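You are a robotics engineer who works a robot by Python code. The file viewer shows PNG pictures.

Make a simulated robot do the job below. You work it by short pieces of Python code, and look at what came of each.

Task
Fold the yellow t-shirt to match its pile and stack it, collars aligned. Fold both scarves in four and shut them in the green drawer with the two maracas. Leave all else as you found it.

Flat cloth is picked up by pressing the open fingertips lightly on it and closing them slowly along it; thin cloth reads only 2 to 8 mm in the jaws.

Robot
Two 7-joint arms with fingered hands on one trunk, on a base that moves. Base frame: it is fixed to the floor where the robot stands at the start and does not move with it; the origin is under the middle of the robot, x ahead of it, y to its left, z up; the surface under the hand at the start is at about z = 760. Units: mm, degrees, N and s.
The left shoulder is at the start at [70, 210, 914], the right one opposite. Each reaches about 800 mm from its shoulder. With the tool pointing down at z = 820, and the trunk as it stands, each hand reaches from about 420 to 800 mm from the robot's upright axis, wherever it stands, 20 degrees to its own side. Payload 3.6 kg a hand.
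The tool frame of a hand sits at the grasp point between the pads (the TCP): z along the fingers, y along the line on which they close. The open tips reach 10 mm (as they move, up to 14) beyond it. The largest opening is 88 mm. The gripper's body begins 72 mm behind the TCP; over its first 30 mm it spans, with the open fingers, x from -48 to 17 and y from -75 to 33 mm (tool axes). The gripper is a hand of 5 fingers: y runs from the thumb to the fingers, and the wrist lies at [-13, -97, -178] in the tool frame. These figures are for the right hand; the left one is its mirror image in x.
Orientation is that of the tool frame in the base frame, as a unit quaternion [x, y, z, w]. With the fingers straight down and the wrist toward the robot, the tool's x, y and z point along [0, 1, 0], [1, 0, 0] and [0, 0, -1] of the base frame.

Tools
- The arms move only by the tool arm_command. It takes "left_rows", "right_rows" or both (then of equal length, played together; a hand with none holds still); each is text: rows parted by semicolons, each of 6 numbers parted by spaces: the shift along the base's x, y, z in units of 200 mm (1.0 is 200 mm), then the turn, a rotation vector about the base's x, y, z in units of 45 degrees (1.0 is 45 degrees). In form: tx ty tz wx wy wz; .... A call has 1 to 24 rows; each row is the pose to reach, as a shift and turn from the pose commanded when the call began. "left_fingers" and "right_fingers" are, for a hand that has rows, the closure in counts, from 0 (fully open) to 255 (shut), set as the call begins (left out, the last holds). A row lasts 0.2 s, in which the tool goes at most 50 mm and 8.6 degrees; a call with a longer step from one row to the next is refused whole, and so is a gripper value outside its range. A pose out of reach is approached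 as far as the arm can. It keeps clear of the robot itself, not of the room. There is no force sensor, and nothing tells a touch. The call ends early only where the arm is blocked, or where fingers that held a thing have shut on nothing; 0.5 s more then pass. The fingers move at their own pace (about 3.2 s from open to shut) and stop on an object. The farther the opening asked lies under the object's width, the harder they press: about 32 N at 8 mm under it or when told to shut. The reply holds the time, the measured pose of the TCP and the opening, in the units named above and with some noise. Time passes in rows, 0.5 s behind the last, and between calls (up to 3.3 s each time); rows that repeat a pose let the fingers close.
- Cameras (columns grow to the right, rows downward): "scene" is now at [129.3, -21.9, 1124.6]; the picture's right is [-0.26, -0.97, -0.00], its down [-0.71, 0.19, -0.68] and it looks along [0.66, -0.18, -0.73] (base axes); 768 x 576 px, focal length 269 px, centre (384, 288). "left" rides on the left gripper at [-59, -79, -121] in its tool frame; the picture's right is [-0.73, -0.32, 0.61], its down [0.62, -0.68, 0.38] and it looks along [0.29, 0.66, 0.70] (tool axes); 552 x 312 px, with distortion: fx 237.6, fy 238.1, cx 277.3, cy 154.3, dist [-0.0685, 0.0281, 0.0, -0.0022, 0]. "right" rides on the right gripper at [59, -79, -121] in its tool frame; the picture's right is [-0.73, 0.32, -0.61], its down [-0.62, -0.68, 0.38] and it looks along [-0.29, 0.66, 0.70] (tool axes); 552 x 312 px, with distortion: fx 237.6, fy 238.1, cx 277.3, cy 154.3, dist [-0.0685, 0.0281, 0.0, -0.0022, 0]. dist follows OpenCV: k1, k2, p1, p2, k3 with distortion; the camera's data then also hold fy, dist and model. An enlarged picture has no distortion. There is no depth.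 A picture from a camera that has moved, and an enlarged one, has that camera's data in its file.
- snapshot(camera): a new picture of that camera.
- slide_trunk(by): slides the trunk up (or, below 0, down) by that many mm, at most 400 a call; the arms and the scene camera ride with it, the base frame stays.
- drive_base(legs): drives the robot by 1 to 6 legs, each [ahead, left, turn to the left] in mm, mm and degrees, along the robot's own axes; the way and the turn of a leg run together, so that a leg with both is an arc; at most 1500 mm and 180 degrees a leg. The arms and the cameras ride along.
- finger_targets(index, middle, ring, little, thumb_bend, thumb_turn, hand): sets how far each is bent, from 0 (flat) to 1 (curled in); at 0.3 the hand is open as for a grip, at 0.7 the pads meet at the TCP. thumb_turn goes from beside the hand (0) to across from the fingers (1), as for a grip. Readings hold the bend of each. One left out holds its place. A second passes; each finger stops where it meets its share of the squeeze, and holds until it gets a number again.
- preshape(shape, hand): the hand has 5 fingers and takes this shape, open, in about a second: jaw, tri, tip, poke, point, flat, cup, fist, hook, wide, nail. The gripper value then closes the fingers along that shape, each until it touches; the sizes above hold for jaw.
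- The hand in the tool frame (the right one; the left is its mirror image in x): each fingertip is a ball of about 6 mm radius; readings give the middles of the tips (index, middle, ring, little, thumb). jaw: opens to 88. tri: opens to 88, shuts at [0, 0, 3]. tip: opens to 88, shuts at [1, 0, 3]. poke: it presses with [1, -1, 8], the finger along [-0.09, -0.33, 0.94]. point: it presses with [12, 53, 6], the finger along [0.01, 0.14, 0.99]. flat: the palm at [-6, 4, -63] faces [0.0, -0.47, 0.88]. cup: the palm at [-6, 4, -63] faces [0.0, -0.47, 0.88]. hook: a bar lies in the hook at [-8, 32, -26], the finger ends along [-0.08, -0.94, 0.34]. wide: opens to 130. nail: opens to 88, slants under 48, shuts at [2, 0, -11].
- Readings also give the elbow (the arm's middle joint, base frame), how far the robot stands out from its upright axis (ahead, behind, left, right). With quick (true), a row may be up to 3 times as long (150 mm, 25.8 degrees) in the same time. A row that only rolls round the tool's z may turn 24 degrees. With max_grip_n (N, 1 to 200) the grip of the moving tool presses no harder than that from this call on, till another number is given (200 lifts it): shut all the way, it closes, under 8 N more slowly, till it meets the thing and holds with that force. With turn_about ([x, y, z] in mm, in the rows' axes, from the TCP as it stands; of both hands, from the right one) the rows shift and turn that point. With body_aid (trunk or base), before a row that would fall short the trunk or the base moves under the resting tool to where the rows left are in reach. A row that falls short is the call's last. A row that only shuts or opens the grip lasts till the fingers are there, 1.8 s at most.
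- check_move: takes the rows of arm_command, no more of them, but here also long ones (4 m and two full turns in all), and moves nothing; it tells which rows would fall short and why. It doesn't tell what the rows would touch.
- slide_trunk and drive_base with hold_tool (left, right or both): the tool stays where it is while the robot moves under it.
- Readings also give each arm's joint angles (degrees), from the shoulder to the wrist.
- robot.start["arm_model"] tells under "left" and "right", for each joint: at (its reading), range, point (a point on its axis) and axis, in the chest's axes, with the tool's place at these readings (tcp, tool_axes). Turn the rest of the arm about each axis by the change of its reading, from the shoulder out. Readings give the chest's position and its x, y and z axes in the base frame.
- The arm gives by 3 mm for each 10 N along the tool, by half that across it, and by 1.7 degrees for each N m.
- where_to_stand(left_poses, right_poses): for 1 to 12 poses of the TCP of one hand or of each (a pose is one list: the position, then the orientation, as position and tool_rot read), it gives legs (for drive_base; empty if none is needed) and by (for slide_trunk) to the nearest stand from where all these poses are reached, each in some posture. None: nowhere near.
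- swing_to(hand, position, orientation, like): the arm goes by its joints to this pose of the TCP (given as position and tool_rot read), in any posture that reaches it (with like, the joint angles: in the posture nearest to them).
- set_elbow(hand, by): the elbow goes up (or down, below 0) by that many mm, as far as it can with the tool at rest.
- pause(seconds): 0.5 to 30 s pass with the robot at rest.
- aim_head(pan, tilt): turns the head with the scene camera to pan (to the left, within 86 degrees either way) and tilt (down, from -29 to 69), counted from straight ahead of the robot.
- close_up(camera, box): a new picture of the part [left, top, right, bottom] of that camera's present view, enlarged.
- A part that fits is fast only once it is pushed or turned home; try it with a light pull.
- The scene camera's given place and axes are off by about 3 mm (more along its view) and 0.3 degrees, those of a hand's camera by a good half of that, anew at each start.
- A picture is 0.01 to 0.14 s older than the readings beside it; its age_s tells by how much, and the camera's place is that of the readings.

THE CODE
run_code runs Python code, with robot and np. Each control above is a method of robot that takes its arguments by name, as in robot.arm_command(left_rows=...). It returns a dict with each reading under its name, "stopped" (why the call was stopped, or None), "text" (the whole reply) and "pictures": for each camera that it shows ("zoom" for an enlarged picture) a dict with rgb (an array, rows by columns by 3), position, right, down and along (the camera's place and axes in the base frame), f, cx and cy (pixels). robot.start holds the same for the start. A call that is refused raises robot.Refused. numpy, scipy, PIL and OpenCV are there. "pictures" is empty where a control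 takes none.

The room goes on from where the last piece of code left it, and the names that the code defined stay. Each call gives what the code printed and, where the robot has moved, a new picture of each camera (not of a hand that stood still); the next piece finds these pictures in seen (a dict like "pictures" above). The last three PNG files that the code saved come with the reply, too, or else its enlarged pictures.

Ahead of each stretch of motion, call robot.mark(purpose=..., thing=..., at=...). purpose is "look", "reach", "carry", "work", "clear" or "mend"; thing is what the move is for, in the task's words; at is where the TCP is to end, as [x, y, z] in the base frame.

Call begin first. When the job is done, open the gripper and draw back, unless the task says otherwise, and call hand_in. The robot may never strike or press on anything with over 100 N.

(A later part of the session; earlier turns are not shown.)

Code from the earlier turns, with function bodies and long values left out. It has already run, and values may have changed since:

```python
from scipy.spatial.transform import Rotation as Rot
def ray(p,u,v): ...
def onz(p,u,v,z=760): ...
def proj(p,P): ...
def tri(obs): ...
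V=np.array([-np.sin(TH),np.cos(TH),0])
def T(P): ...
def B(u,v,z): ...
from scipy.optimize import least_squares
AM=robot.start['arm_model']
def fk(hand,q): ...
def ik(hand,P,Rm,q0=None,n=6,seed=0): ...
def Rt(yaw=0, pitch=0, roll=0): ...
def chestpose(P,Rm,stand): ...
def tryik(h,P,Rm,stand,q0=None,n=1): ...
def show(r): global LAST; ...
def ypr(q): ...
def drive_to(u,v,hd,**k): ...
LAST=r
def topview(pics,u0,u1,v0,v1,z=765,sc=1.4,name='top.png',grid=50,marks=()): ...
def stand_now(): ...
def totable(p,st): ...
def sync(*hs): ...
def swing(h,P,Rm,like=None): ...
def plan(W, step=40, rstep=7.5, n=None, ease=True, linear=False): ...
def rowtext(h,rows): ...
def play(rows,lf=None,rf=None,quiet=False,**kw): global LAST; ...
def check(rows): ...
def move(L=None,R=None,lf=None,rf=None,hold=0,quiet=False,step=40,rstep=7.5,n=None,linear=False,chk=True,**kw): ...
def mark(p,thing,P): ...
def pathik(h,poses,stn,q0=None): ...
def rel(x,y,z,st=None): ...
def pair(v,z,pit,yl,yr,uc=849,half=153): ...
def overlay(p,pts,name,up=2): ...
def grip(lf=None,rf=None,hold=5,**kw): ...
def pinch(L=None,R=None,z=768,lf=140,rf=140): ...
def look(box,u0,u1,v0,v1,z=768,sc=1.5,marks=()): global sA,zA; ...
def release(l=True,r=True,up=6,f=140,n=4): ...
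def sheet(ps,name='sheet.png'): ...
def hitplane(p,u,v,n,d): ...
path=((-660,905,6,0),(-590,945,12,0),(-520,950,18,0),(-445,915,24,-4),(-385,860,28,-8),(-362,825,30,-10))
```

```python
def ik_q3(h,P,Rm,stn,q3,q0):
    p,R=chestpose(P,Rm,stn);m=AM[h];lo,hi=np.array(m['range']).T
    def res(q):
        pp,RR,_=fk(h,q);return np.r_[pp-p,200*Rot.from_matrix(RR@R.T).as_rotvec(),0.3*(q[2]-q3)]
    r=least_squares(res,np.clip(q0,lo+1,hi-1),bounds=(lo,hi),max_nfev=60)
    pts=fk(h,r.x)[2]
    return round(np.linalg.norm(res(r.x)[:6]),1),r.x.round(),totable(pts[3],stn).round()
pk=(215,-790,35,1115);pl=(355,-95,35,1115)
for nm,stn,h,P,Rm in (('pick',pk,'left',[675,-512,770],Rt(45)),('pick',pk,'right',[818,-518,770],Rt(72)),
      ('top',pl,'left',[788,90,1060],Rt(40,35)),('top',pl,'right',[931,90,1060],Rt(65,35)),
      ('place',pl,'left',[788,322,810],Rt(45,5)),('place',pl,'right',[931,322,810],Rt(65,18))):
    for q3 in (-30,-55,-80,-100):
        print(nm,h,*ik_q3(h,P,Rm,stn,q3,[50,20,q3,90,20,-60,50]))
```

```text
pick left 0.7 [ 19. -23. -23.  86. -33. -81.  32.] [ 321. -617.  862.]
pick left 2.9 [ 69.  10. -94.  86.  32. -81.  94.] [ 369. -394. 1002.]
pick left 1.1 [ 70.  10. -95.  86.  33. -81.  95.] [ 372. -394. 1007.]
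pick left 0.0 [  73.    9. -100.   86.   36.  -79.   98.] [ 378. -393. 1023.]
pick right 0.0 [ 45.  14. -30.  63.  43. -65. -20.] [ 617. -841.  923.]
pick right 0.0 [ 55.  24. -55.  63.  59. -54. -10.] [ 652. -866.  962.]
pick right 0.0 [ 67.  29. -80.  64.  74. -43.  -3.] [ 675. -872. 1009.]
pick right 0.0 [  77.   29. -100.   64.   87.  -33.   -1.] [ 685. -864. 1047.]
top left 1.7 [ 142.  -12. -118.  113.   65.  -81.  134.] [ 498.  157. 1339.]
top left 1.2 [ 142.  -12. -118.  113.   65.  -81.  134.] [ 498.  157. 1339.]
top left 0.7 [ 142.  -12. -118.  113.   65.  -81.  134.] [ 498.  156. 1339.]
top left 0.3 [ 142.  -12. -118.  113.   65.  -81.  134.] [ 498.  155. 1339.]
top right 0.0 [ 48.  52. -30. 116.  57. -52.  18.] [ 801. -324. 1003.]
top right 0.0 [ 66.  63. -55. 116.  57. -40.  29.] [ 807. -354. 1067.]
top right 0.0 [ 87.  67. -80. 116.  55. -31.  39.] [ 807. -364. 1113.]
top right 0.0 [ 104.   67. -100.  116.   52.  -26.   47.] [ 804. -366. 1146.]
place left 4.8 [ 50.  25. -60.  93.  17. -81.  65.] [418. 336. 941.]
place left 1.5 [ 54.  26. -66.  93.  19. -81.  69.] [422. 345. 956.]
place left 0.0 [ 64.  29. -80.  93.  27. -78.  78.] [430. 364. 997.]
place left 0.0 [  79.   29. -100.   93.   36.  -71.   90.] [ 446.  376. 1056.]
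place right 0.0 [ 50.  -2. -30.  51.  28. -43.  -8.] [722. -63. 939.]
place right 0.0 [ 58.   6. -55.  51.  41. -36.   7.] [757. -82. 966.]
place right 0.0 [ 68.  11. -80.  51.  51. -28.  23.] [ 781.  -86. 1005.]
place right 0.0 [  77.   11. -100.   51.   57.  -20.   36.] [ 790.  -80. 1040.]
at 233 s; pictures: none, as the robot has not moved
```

```python
pk=(225,-790,55,1115);pl=(340,-175,55,1115)
for nm,stn,h,P,Rm in (('pick',pk,'left',[675,-512,770],Rt(48)),('pick',pk,'right',[818,-518,770],Rt(78)),
      ('up',pk,'left',[675,-420,1050],Rt(48,30)),('up',pk,'right',[818,-420,1050],Rt(75,30)),
      ('top',pl,'left',[788,70,1060],Rt(45,35)),('top',pl,'right',[931,70,1060],Rt(72,35)),
      ('place',pl,'left',[788,322,810],Rt(45,8)),('place',pl,'right',[931,322,810],Rt(70,18))):
    for q3 in (-45,-90):
        print(nm,h,*ik_q3(h,P,Rm,stn,q3,[50,20,q3,90,20,-60,50]))
```

```text
pick left 0.7 [ 38. -23. -57.  64.  -9. -81.  55.] [ 311. -547.  910.]
pick left 0.0 [ 62. -16. -90.  64.  26. -77.  80.] [ 330. -470.  983.]
pick right 0.0 [ 37.  56. -45.  87.  66. -49.  -4.] [ 710. -888.  980.]
pick right 0.0 [ 68.  63. -90.  87.  78. -33.   4.] [ 736. -878. 1053.]
up left 2.7 [103.  -2. -96.  89.  35. -81.  93.] [ 296. -392. 1179.]
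up left 0.4 [104.  -3. -97.  89.  36. -81.  94.] [ 297. -395. 1185.]
up right 0.0 [ 62.  58. -45.  97.  64. -46.  14.] [ 737. -859. 1051.]
up right 0.0 [ 95.  65. -90.  97.  70. -30.  25.] [ 742. -879. 1131.]
top left 1.7 [ 125.  -19. -107.   94.   51.  -81.  116.] [ 444.  121. 1270.]
top left 0.5 [ 125.  -19. -107.   94.   51.  -81.  116.] [ 444.  119. 1271.]
top right 0.0 [ 52.  89. -45. 117.  70. -26.  24.] [ 820. -389. 1117.]
top right 0.0 [ 96.  90. -90. 117.  70. -26.  24.] [ 819. -389. 1119.]
place left 0.0 [ 54. -11. -45.  52.   5. -61.  37.] [413. 165. 955.]
place left 0.0 [ 73.  -2. -90.  52.  37. -52.  62.] [ 408.  218. 1028.]
place right 0.0 [ 56.  22. -45.  50.  47. -35.   1.] [774. -88. 968.]
place right 0.0 [ 73.  29. -90.  50.  65. -20.  22.] [ 805.  -87. 1032.]
at 233 s; pictures: none, as the robot has not moved
```

```python
mark('reach','yellow t-shirt',[678,-512,772])
r=drive_to(222,-810,42);sync()
Lw=[([560,-420,885],Rt(15,8)),([678,-512,835],Rt(45,0))];Rw=[([700,-470,890],Rt(95,0)),([818,-520,835],Rt(78,0))]
r=move(L=Lw,R=Rw,step=42,lf=125,rf=115)
look(None,600,920,-600,-240,z=778,sc=2.2)
```

```text
leg [-166.3 -241.6] 42.2
t 235.6 stopped None base [ 220.3 -811.1] 41.6 zc 1116.1
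  left [ 351.7 -370.2  880.4] ypr [-23.8  15.3   0.2] gap 28.1 q [ 54.8  89.8 -72.8 125.3 121.1 -34.  -55.2] el [ -50.2 -356.7 1107. ]
  right [ 544.  -347.2  900.3] ypr [121.4  -0.1   0. ] gap 29.1 q [ 80.1   5.  -80.8  66.8  90.9 -58.8 -22.6] el [ 637.3 -717.  1068. ]
t 239.2 stopped None base [ 220.3 -811.1] 41.6 zc 1116.0
  left [ 677.9 -512.9  834.9] ypr [44.7 -0.1  0.1] gap 43.4 q [ 80.    4.7 -96.6  86.   42.9 -81.1  91.4] el [ 360.5 -407.7 1060. ]
  right [ 818.  -519.8  834.9] ypr [78.   0.4 -0. ] gap 46.9 q [ 73.   40.9 -81.   76.   79.4 -47.3  -2.3] el [ 710.3 -894.1 1047. ]
  >> ["left joints allow a turn about the tool's z of: [130.0, -50.0]", "right joints allow a turn about the tool's z of: [120.0, -50.0]"]
at 239 s; pictures: scene, right, left, top.png, z.png
```

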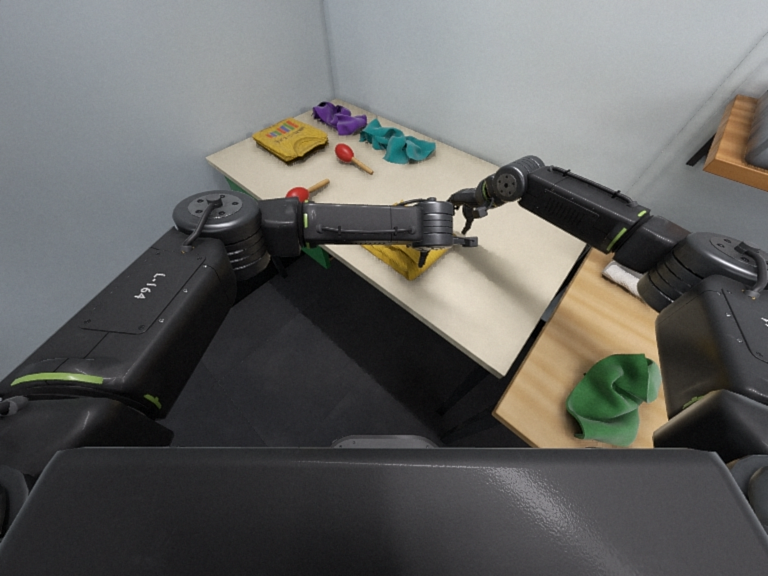

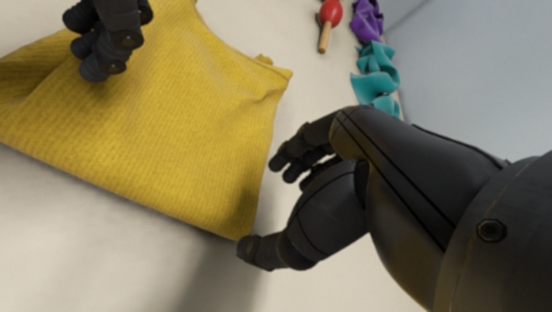

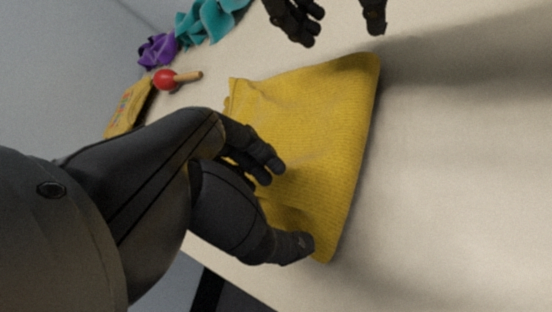

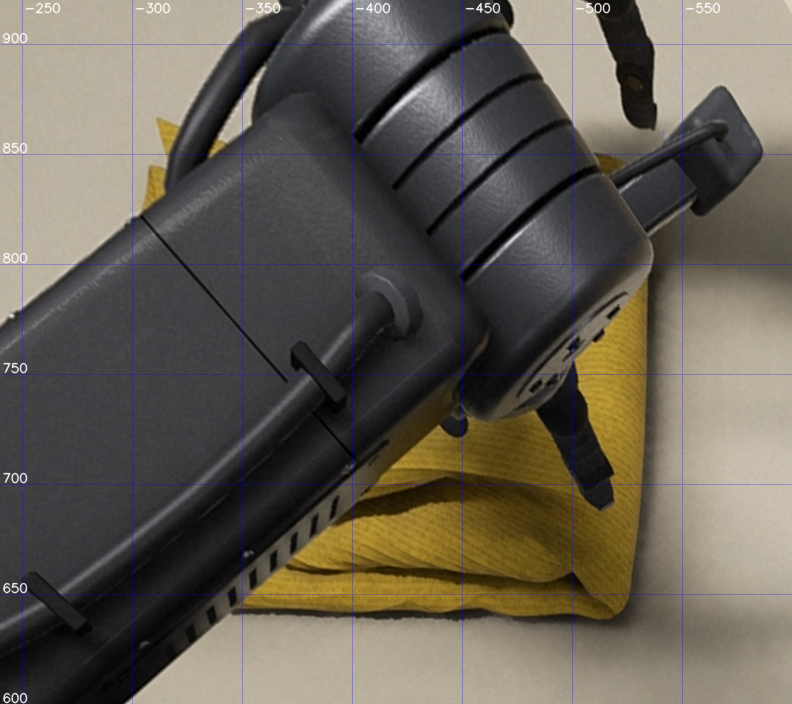

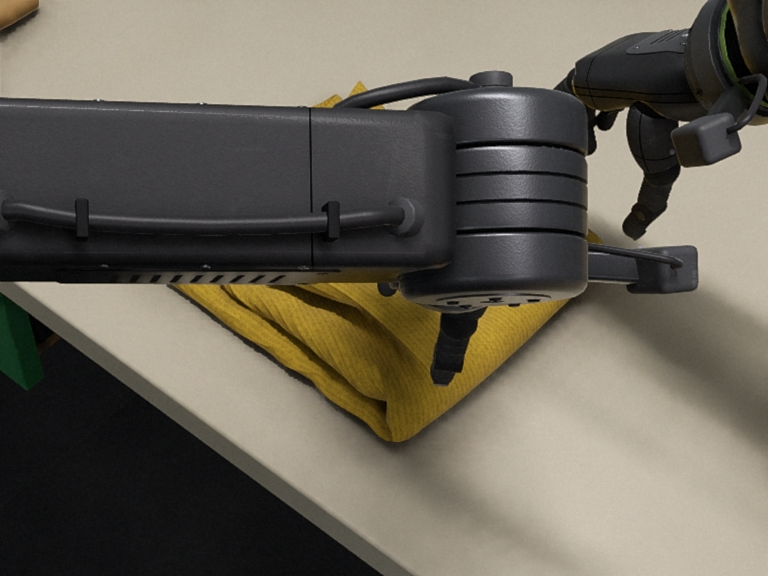

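```python
pinch(L=(675,-511,Rt(48,2)),R=(818,-516,Rt(78,3)),z=770,lf=125,rf=115)
mark('carry','yellow t-shirt',[675,-380,1040])
r=move(L=[([675,-505,810],None),([675,-485,860],Rt(46,12))],R=[([819,-510,810],None),([822,-488,860],Rt(76,12))],step=18)
```

```text
touch z 775.1 773.8
t 244.7 stopped None base [ 220.3 -811.1] 41.6 zc 1116.7
  left [ 675.4 -512.5  775.4] ypr [47.9  2.5  0. ] gap 5.4 q [  81.4    0.4 -110.9   80.9   42.5  -73.   104.1] el [ 374.4 -424.7 1060. ]
  right [ 817.  -516.   774.4] ypr [78.1  3.5  0. ] gap 8.7 q [ 65.9  38.3 -81.1  70.3  78.7 -37.5  -6.9] el [ 700.2 -887.5 1015. ]
  >> ["left joints allow a turn about the tool's z of: [60.0, -50.0]", "right joints allow a turn about the tool's z of: [130.0, -50.0]"]
t 247.4 stopped None base [ 220.3 -811.1] 41.6 zc 1115.5
  left [ 674.8 -485.4  859.9] ypr [46.1 12.  -0.2] gap 3.9 q [  94.     5.3 -112.8   93.9   41.5  -76.4  108.7] el [ 361.6 -400.2 1126. ]
  right [ 821.1 -488.3  860.9] ypr [76.  12.1 -0. ] gap 7.0 q [ 72.1  41.6 -79.5  78.9  74.3 -36.6   3.6] el [ 709.6 -899.4 1044. ]
  >> ["left joints allow a turn about the tool's z of: [70.0, -50.0]", "right joints allow a turn about the tool's z of: [130.0, -60.0]"]
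at 248 s; pictures: scene, right, left
```

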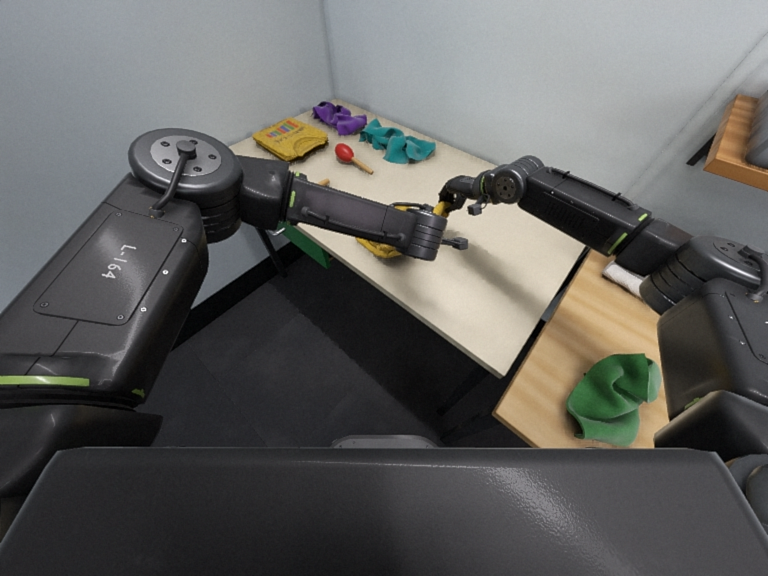

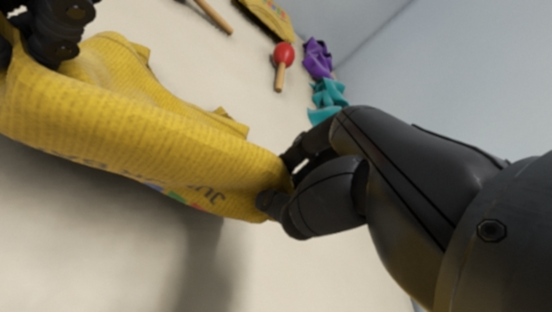

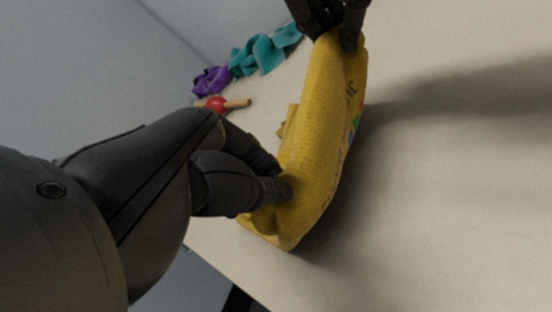

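```python
r=move(L=[([680,-440,960],Rt(42,28)),([700,-405,1040],Rt(38,40)),([712,-400,1098],Rt(36,46))],R=[([828,-442,960],Rt(72,26)),([848,-405,1040],Rt(70,36)),([860,-400,1098],Rt(68,40))],step=22)
```

```text
t 250.8 stopped None base [ 220.3 -811.1] 41.6 zc 1115.9
  left [ 712.4 -399.6 1097.3] ypr [35.8 46.1  0.3] gap 3.9 q [ 116.5   16.6 -114.7  101.1   22.7  -68.4  108.3] el [ 296.1 -376.5 1240. ]
  right [ 859.7 -399.7 1098.4] ypr [67.8 40.1 -0. ] gap 0.0 q [ 84.3  33.7 -68.6  72.6  59.3 -30.3  20. ] el [ 711.1 -851.3 1100. ]
  >> ["left joints allow a turn about the tool's z of: [180.0, -100.0]", "right joints allow a turn about the tool's z of: [120.0, 0.0]"]
at 251 s; pictures: scene, right, left
```

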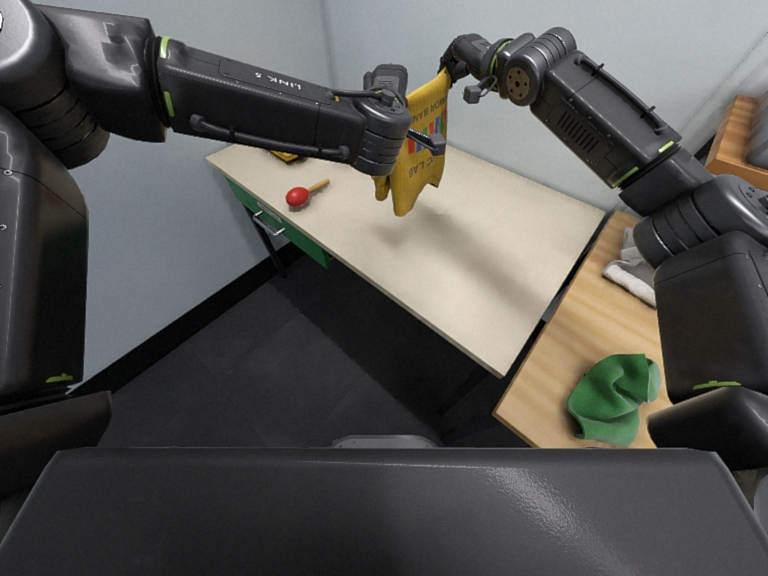

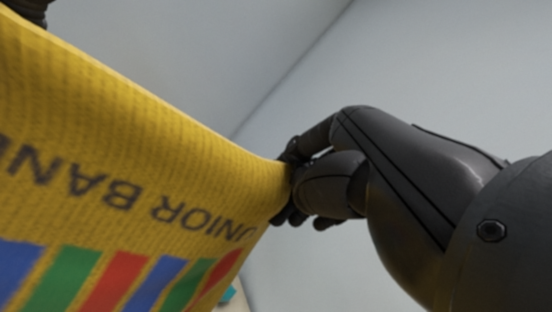

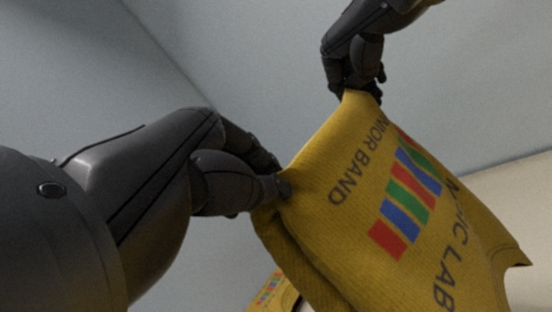

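```python
a=robot.close_up(camera='left',box=[280,40,440,160])['pictures']['zoom']
b=robot.close_up(camera='scene',box=[330,30,530,230])['pictures']['zoom']
c=robot.close_up(camera='right',box=[200,100,400,260])['pictures']['zoom']
print(LAST['right_fingertips'],LAST['left_fingertips'])
```

```text
[[6.6, 4.6, 0.0], [-8.2, -6.9, -0.9], [-23.5, 2.7, -0.1], [-35.9, 3.3, -10.5], [-1.9, 26.7, -13.5]] [[-2.4, 20.3, 3.9], [10.2, 15.8, 2.7], [24.3, 11.6, -0.1], [35.9, 13.3, -10.2], [-3.3, 8.3, 0.1]]
at 253 s; pictures: 274_zoom.png, 275_zoom.png, 276_zoom.png
```

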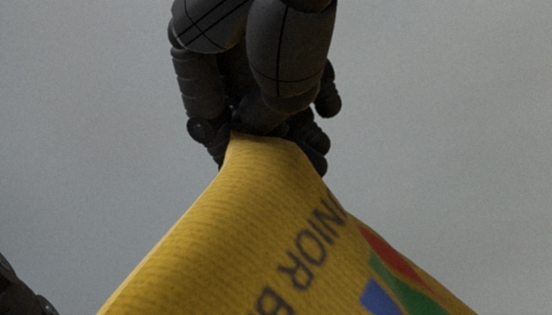

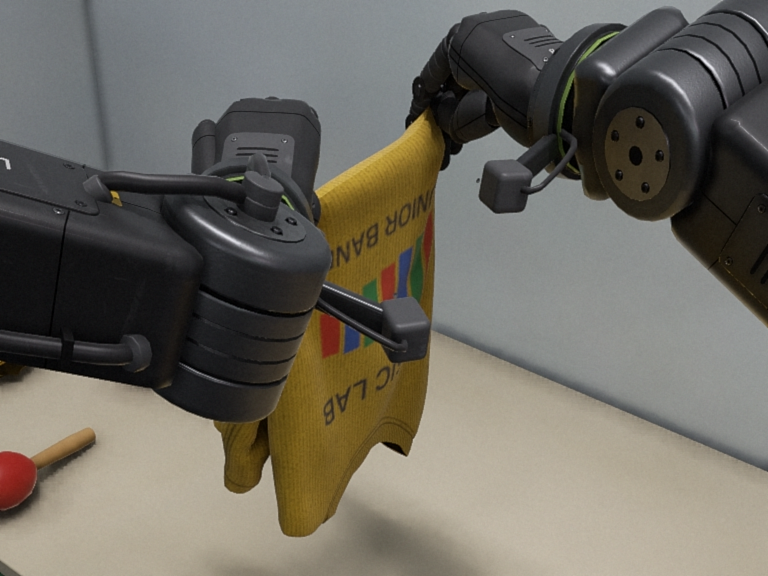

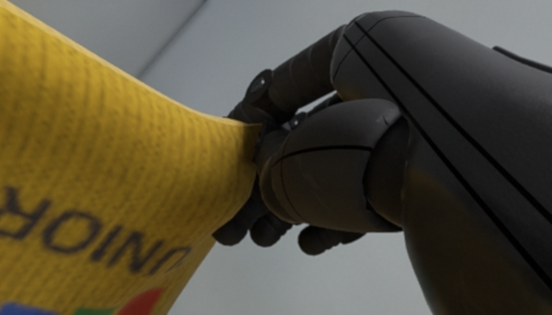

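```python
print([T(hitplane(b,u,v,V,-412)) for u,v in ((300,535),(408,455))],[T(hitplane(b,u,v,V,-370)) for u,v in ((240,492),)])
for pl in ((360,-150,42,1115),(360,-170,42,1115)):
  for h,ps in (('left',[([788,70,1098],Rt(36,46)),([788,70,1045],Rt(36,42)),([788,200,925],Rt(40,28)),([788,322,812],Rt(42,15))]),('right',[([936,70,1098],Rt(68,40)),([936,70,1045],Rt(68,38)),([936,200,925],Rt(68,32)),([936,322,812],Rt(68,28))])):
    q=np.array(LAST[h+'_joint angles'])
    for P,Rm in ps:
        e,q,el=ik_q3(h,P,Rm,pl,q[2],q);print(h,P,e,q,el)
```

```text
[array([ 731.6, -412. ,  859.6]), array([ 894.9, -412. ,  851.1])] [array([ 701.7, -370. ,  900.2])]
left [788, 70, 1098] 0.1 [ 144.  -11. -118.  116.   50.  -81.  136.] [ 463.  116. 1346.]
left [788, 70, 1045] 0.1 [ 138.  -14. -121.  116.   49.  -81.  139.] [ 487.  117. 1323.]
left [788, 200, 925] 0.0 [ 106.   11. -121.  110.   29.  -78.  119.] [ 469.  277. 1183.]
left [788, 322, 812] 0.0 [  91.   20. -121.   87.   30.  -54.  103.] [ 434.  313. 1105.]
right [936, 70, 1098] 0.0 [ 81.  72. -69. 117.  57. -31.  36.] [ 829. -391. 1107.]
right [936, 70, 1045] 0.0 [ 73.  72. -69. 117.  49. -28.  40.] [ 827. -393. 1092.]
right [936, 200, 925] 0.0 [ 63.  44. -69.  94.  33. -31.  41.] [ 843. -258. 1018.]
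right [936, 322, 812] 0.0 [ 62.  13. -69.  48.  42. -17.  21.] [ 782. -107.  981.]
left [788, 70, 1098] 0.1 [ 141.   -7. -119.  117.   47.  -81.  134.] [ 460.  118. 1342.]
left [788, 70, 1045] 0.1 [ 136.  -10. -123.  117.   45.  -81.  138.] [ 484.  119. 1319.]
left [788, 200, 925] 0.0 [ 107.   13. -123.  109.   28.  -75.  119.] [ 460.  263. 1188.]
left [788, 322, 812] 0.0 [  92.   21. -123.   85.   31.  -50.  103.] [ 432.  294. 1110.]
right [936, 70, 1098] 0.0 [ 81.  68. -69. 115.  55. -33.  38.] [ 838. -392. 1104.]
right [936, 70, 1045] 0.0 [ 74.  68. -69. 115.  47. -30.  41.] [ 835. -394. 1087.]
right [936, 200, 925] 0.0 [ 64.  40. -69.  90.  34. -31.  40.] [ 841. -258. 1016.]
right [936, 322, 812] 0.0 [ 64.   7. -69.  37.  52. -15.  10.] [765. -98. 990.]
at 253 s; pictures: none, as the robot has not moved
```

```python
mark('carry','yellow t-shirt',[790,66,1098])
r=drive_to(298,-345,41.6);sync()
look(None,680,1050,-50,400,z=795,sc=1.8)
```

```text
leg [367.6 297. ] 3.552713678800501e-15
t 256.0 stopped None base [ 295.2 -339.8] 41.7 zc 1115.9
  left [ 787.5   70.5 1097.8] ypr [35.9 46.   0.1] gap 3.9 q [ 116.6   16.6 -114.6  101.2   22.9  -68.4  108.2] el [ 371.4   93.7 1240. ]
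  right [ 934.8   71.3 1098.5] ypr [68.1 40.3 -0.1] gap 0.0 q [ 84.2  33.7 -68.6  72.7  59.2 -30.2  19.9] el [ 787.1 -379.9 1099. ]
at 257 s; pictures: scene, right, left, top.png, z.png
```

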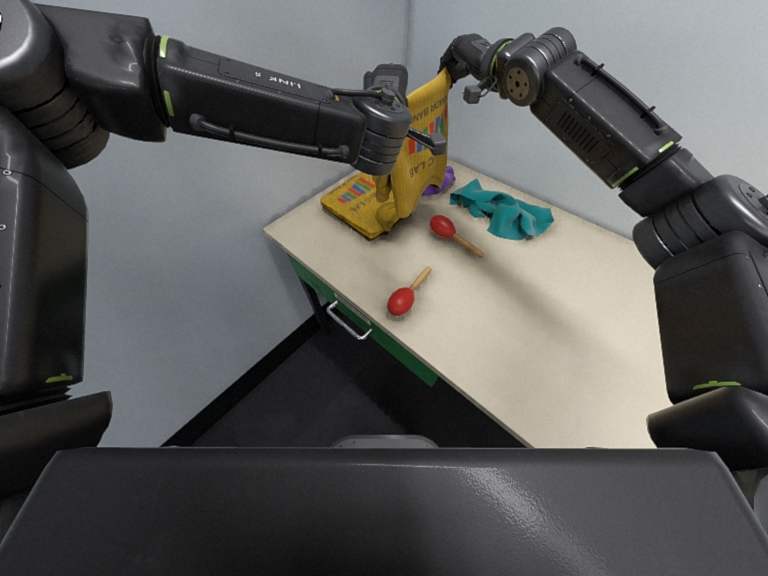

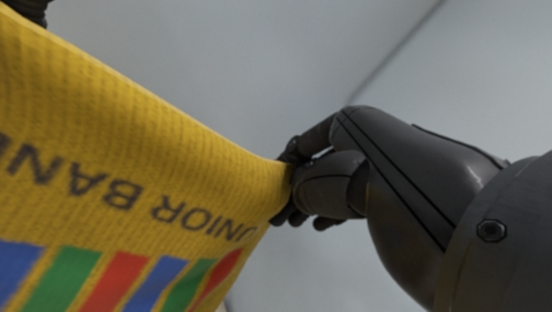

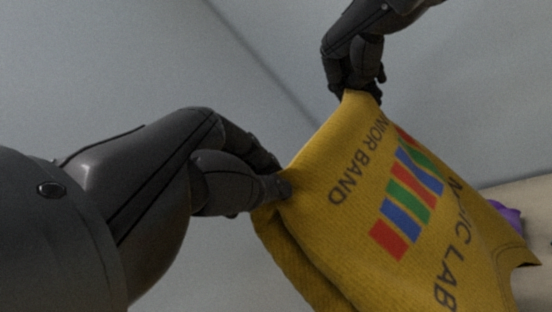

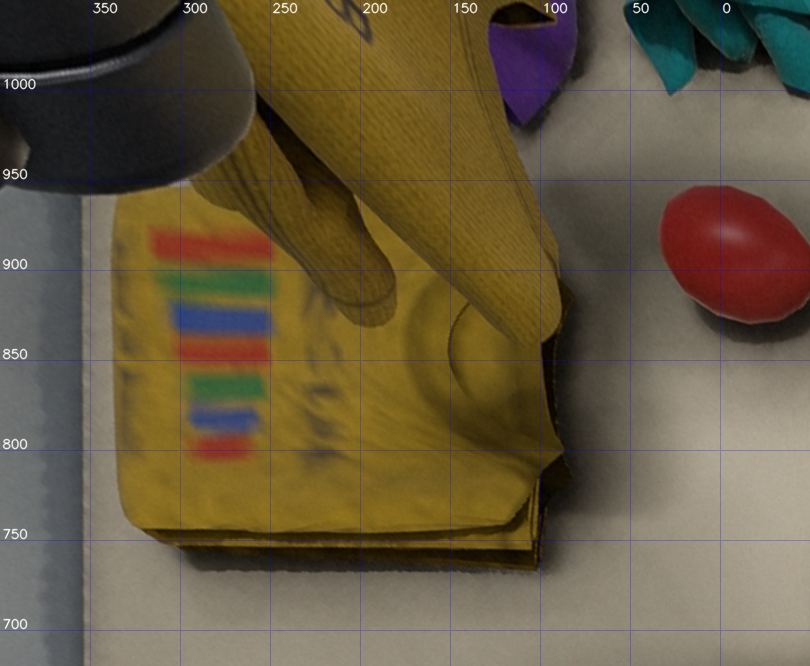

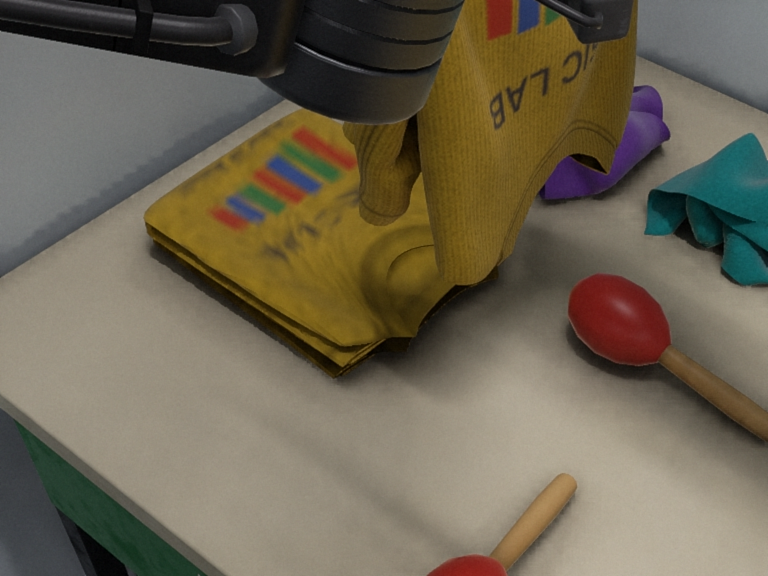

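```python
mark('carry','yellow t-shirt',[787,322,812])
r=move(L=[([786,68,1050],Rt(36,45)),([786,72,1016],Rt(36,44)),([786,128,990],Rt(36,42))],R=[([935,68,1050],Rt(68,40)),([935,72,1016],Rt(68,39)),([935,128,990],Rt(66,39))],step=15)
robot.close_up(camera='scene',box=[310,90,500,260]);
```

```text
t 260.5 stopped None base [ 295.2 -339.8] 41.7 zc 1115.4
  left [785.9 128.2 989.8] ypr [36.1 42.3  0.1] gap 3.9 q [ 106.    19.4 -121.7   95.3   11.7  -60.9  114.7] el [ 372.7  115.8 1183. ]
  right [935.5 128.3 989.2] ypr [66.  38.9  0.1] gap 0.0 q [ 75.4  21.3 -68.7  56.9  48.3 -20.8  22.1] el [ 760. -322. 1051.]
  >> ["left joints allow a turn about the tool's z of: [180.0, -100.0]", "right joints allow a turn about the tool's z of: [90.0, 0.0]"]
at 261 s; pictures: scene, right, left, 283_zoom.png
```

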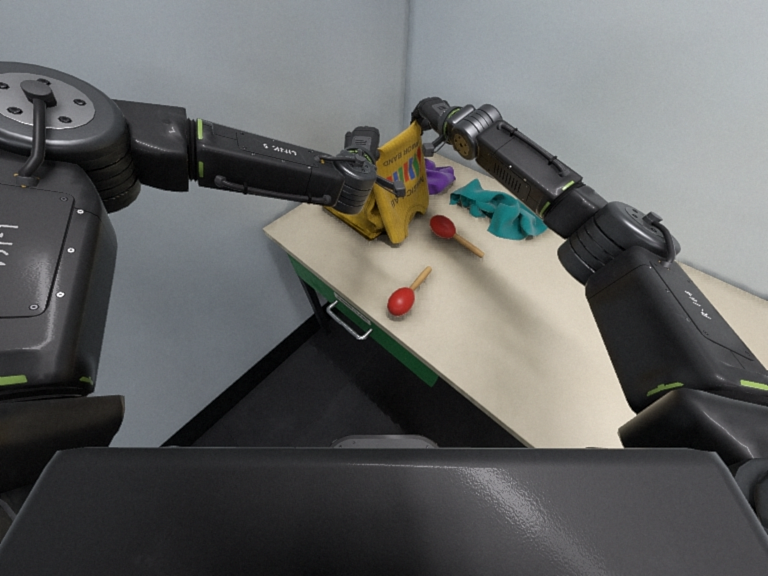

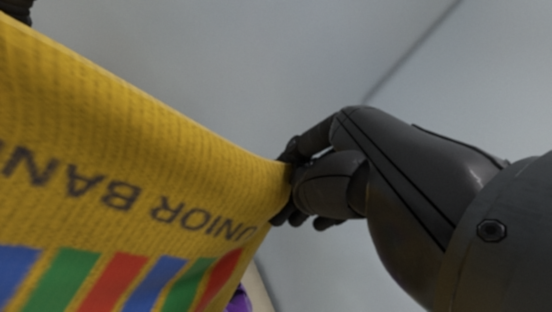

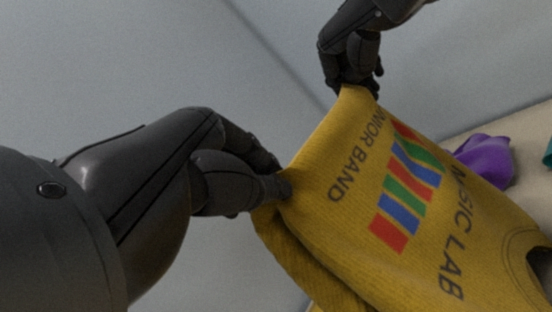

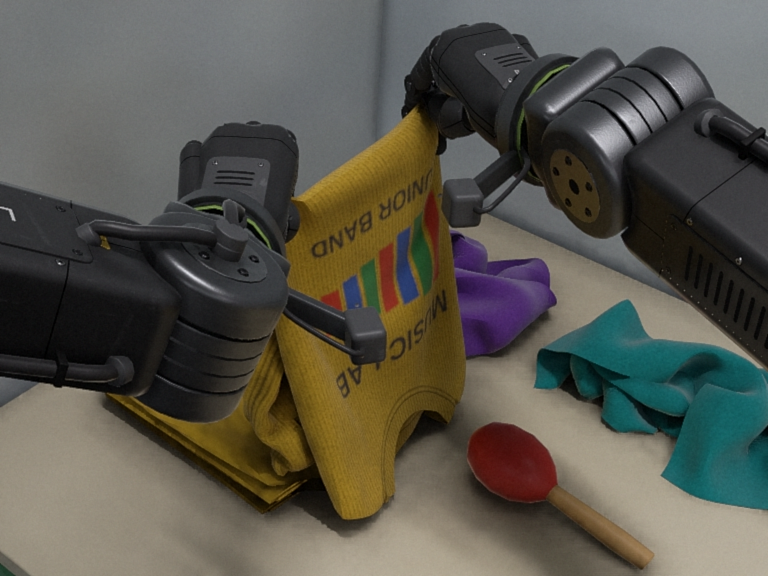

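```python
r=drive_to(355,-168,42,hold_tool='both');sync()
r=move(L=[([786,205,950],Rt(38,34)),([786,270,890],Rt(40,26))],R=[([935,205,950],Rt(66,35)),([935,270,890],Rt(66,31))],step=16)
look(None,680,1050,-50,400,z=810,sc=1.8)
```

```text
leg [159.1  88.1] 0.3000000000000007
t 264.8 stopped None base [ 350.7 -169.7] 41.9 zc 1116.5
  left [785.4 127.9 990.4] ypr [36.2 42.1  0.2] gap 3.9 q [ 128.2   -8.  -132.6  117.5   33.7  -81.5  143.7] el [ 492.7  154.6 1287. ]
  right [933.8 127.5 989.7] ypr [65.7 39.1  0.1] gap 0.0 q [ 56.1  54.6 -55.7 109.2  30.1 -34.   44.1] el [ 832.4 -336.5 1020. ]
t 268.5 stopped None base [ 350.6 -169.8] 41.9 zc 1116.5
  left [785.3 270.6 889.9] ypr [40.3 26.3 -0.2] gap 3.7 q [ 102.4   19.4 -125.7  102.5   22.3  -64.6  116.1] el [ 430.5  292.1 1164. ]
  right [934.5 270.5 890.5] ypr [66.1 31.2 -0.2] gap 0.0 q [ 61.7  25.4 -64.8  73.2  28.8 -30.2  36. ] el [ 811.3 -182.7  991. ]
  >> ["left joints allow a turn about the tool's z of: [180.0, -110.0]", "right joints allow a turn about the tool's z of: [80.0, -10.0]"]
at 269 s; pictures: scene, right, left, top.png, z.png
```

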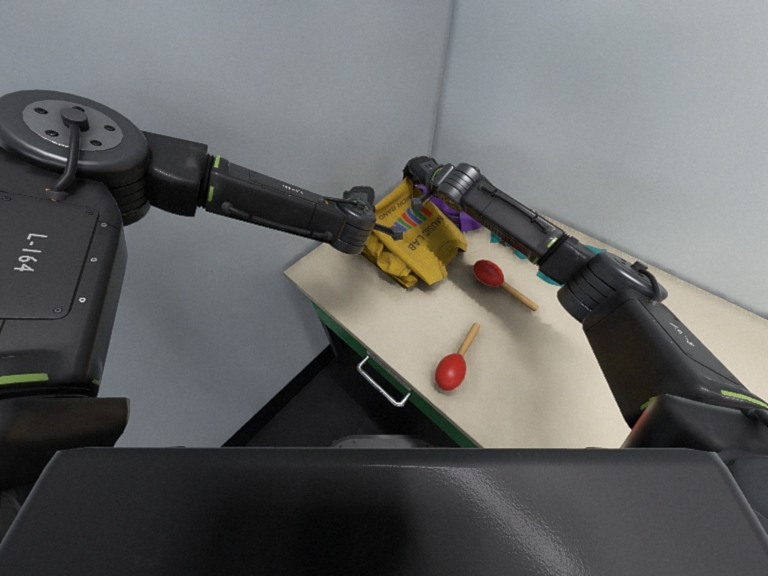

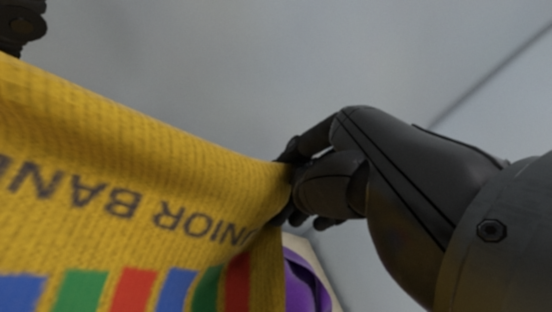

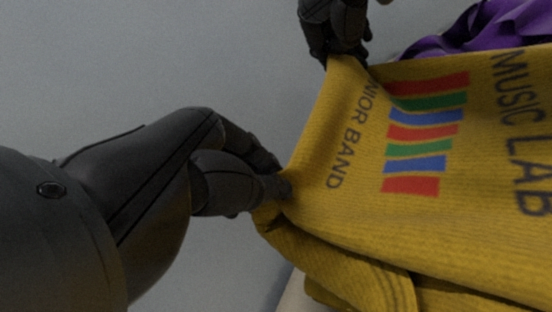

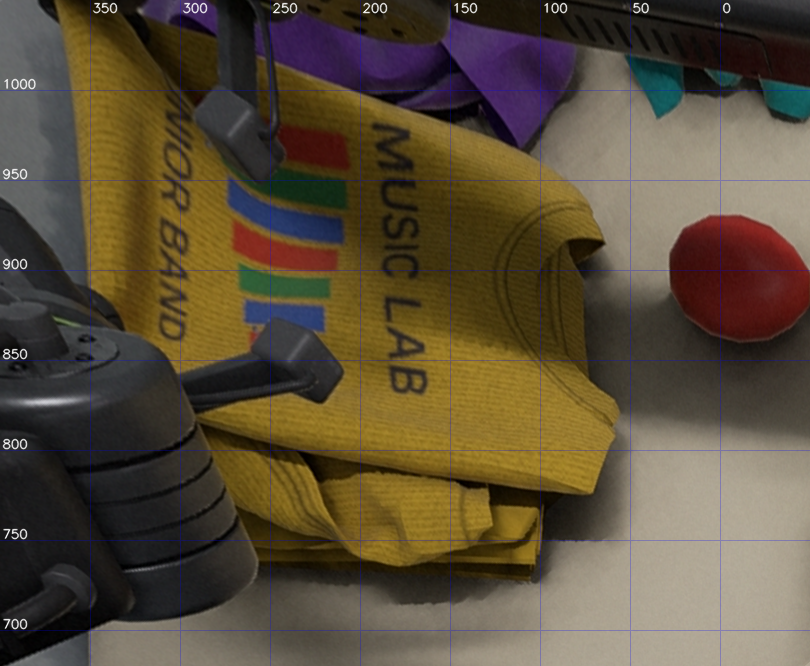

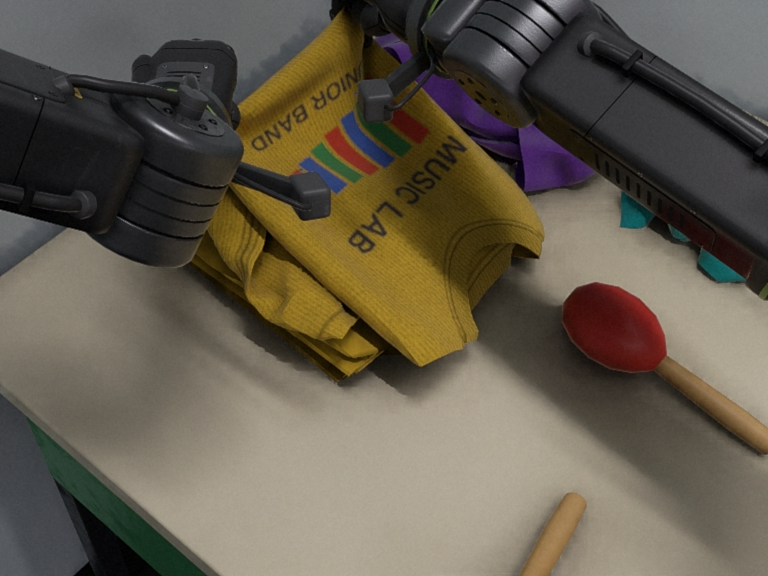

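```python
r=move(L=[([784,300,860],Rt(42,20)),([783,318,826],Rt(42,14))],R=[([936,300,860],Rt(66,28)),([937,318,826],Rt(66,24))],step=13)
look(None,680,1050,-50,400,z=810,sc=1.8)
```

```text
t 270.9 stopped None base [ 350.6 -169.8] 41.9 zc 1117.4
  left [782.3 318.3 826.3] ypr [42.  14.1 -0.4] gap 3.9 q [  94.9   21.1 -123.7   87.9   33.2  -51.2  102.9] el [ 425.4  299.  1127. ]
  right [936.4 319.5 826.7] ypr [65.7 24.2 -0. ] gap 0.0 q [ 66.8   9.6 -72.9  43.4  45.1 -22.   22.5] el [ 774.3 -103.6 1004. ]
  >> ["left joints allow a turn about the tool's z of: [120.0, -90.0]", "right joints allow a turn about the tool's z of: [60.0, 0.0]"]
at 271 s; pictures: scene, right, left, top.png, z.png
```

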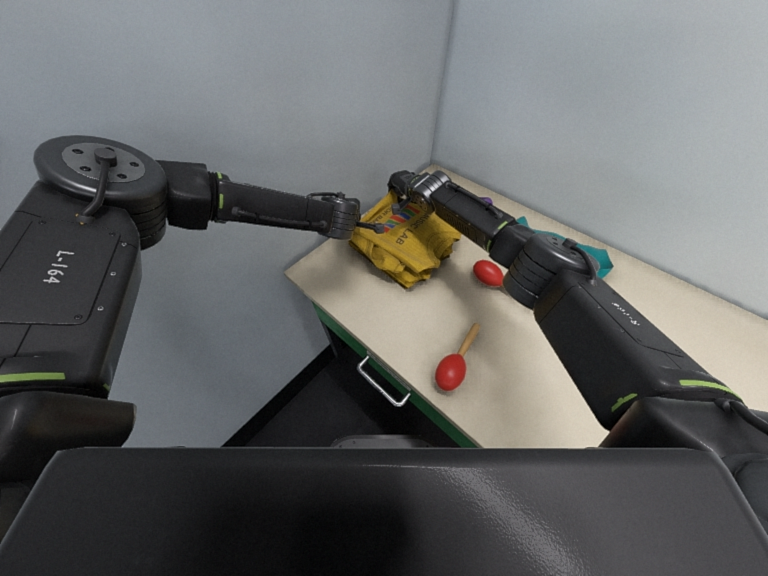

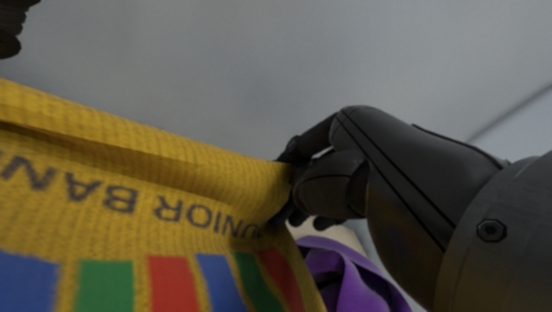

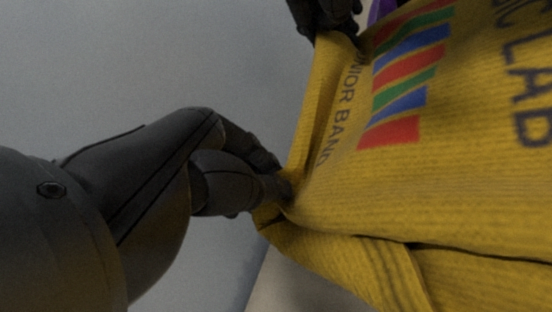

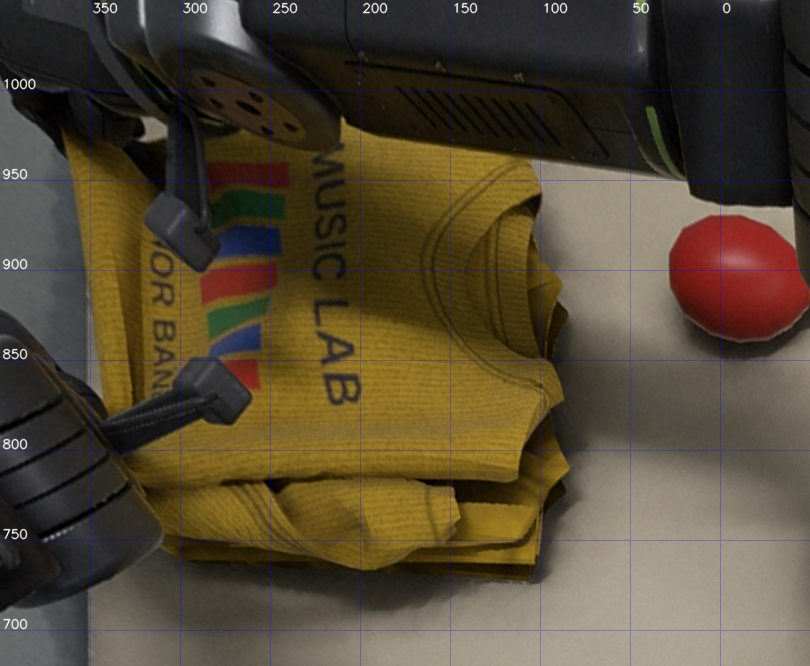

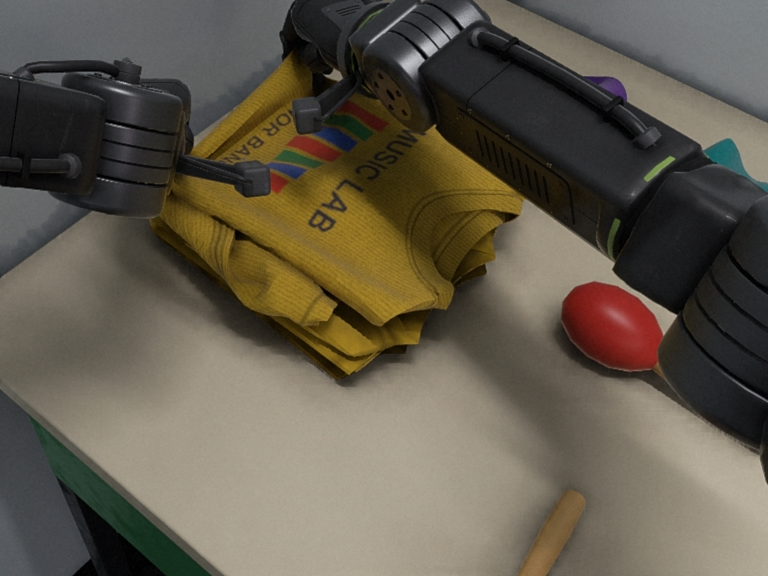

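```python
mark('clear','yellow t-shirt',[700,250,950])
r=move(L=[([780,324,824],None)],R=[([934,326,824],None)],lf=140,rf=140,n=3,hold=5,chk=False,quiet=True)
print(r['left_fingertips'],r['right_fingertips'])
r=move(L=[([780,328,865],Rt(42,16)),([760,300,930],Rt(38,22))],R=[([934,330,865],Rt(66,26)),([940,280,940],Rt(66,30))],step=20)
look(None,680,1050,-50,400,z=812,sc=1.8)
```

```text
[[-5.1, 8.9, 3.9], [9.4, 9.8, 3.7], [23.2, 5.5, 0.6], [35.5, 5.5, -9.8], [0.4, -12.7, 2.3]] [[4.8, 26.4, 2.4], [-8.8, 26.2, 3.3], [-23.5, 25.9, 0.0], [-36.0, 28.1, -10.7], [0.6, -25.5, 1.2]]
t 276.3 stopped None base [ 350.6 -169.8] 41.9 zc 1116.4
  left [759.3 301.5 929.5] ypr [38.  22.  -0.2] gap 38.2 q [ 107.2   29.4 -122.1  106.4   30.2  -57.8  103.6] el [ 380.1  313.6 1184. ]
  right [938.7 280.8 940.5] ypr [66.1 30.  -0. ] gap 40.5 q [ 69.9  25.2 -68.2  72.3  37.6 -34.1  33.8] el [ 821.7 -171.6 1027. ]
  >> ["left joints allow a turn about the tool's z of: [60.0, -120.0]", "right joints allow a turn about the tool's z of: [70.0, -10.0]"]
at 276 s; pictures: scene, right, left, top.png, z.png
```

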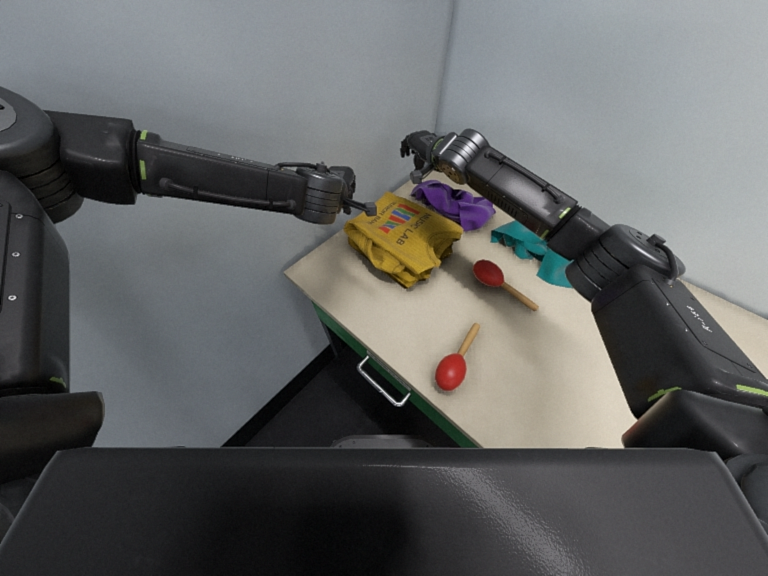

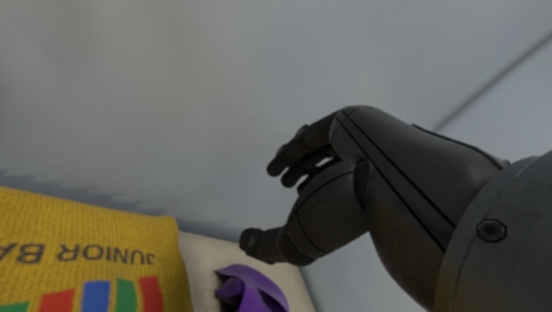

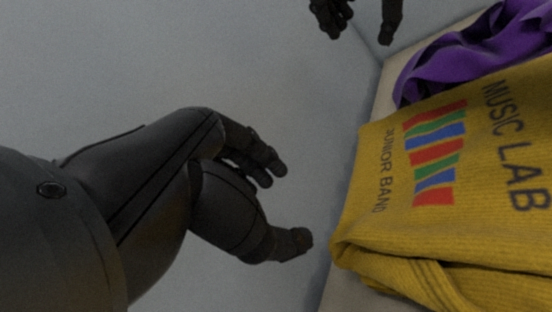

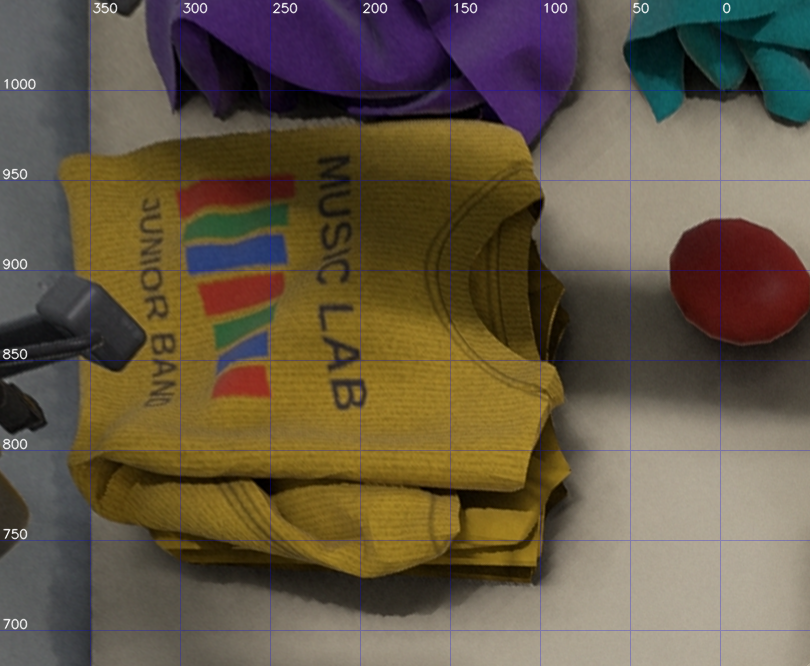

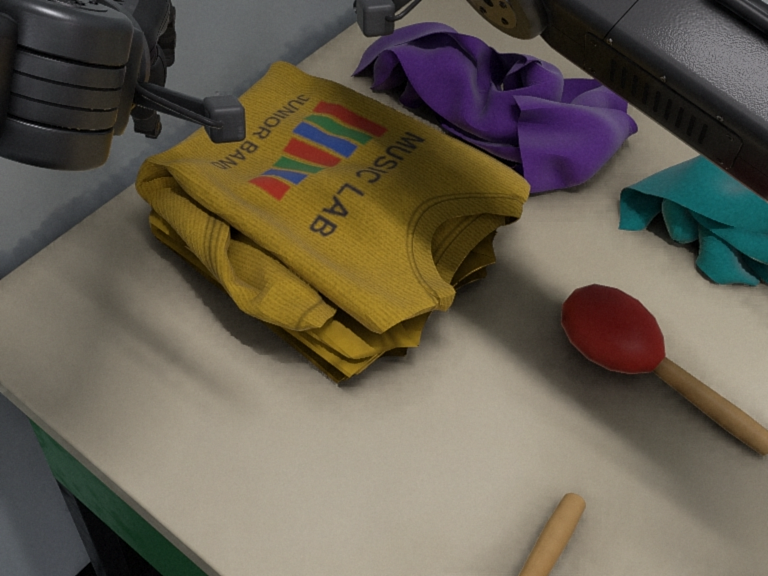

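```python
lA=seen['left']
zl=robot.close_up(camera='left',box=[310,50,552,312])['pictures']['zoom']
zs=robot.close_up(camera='scene',box=[338,185,474,292])['pictures']['zoom']
sheet([zs,zl],'a.png')
```

```text
[(576, 768, 3), (315, 552, 3)]
at 276 s; pictures: a.png
```

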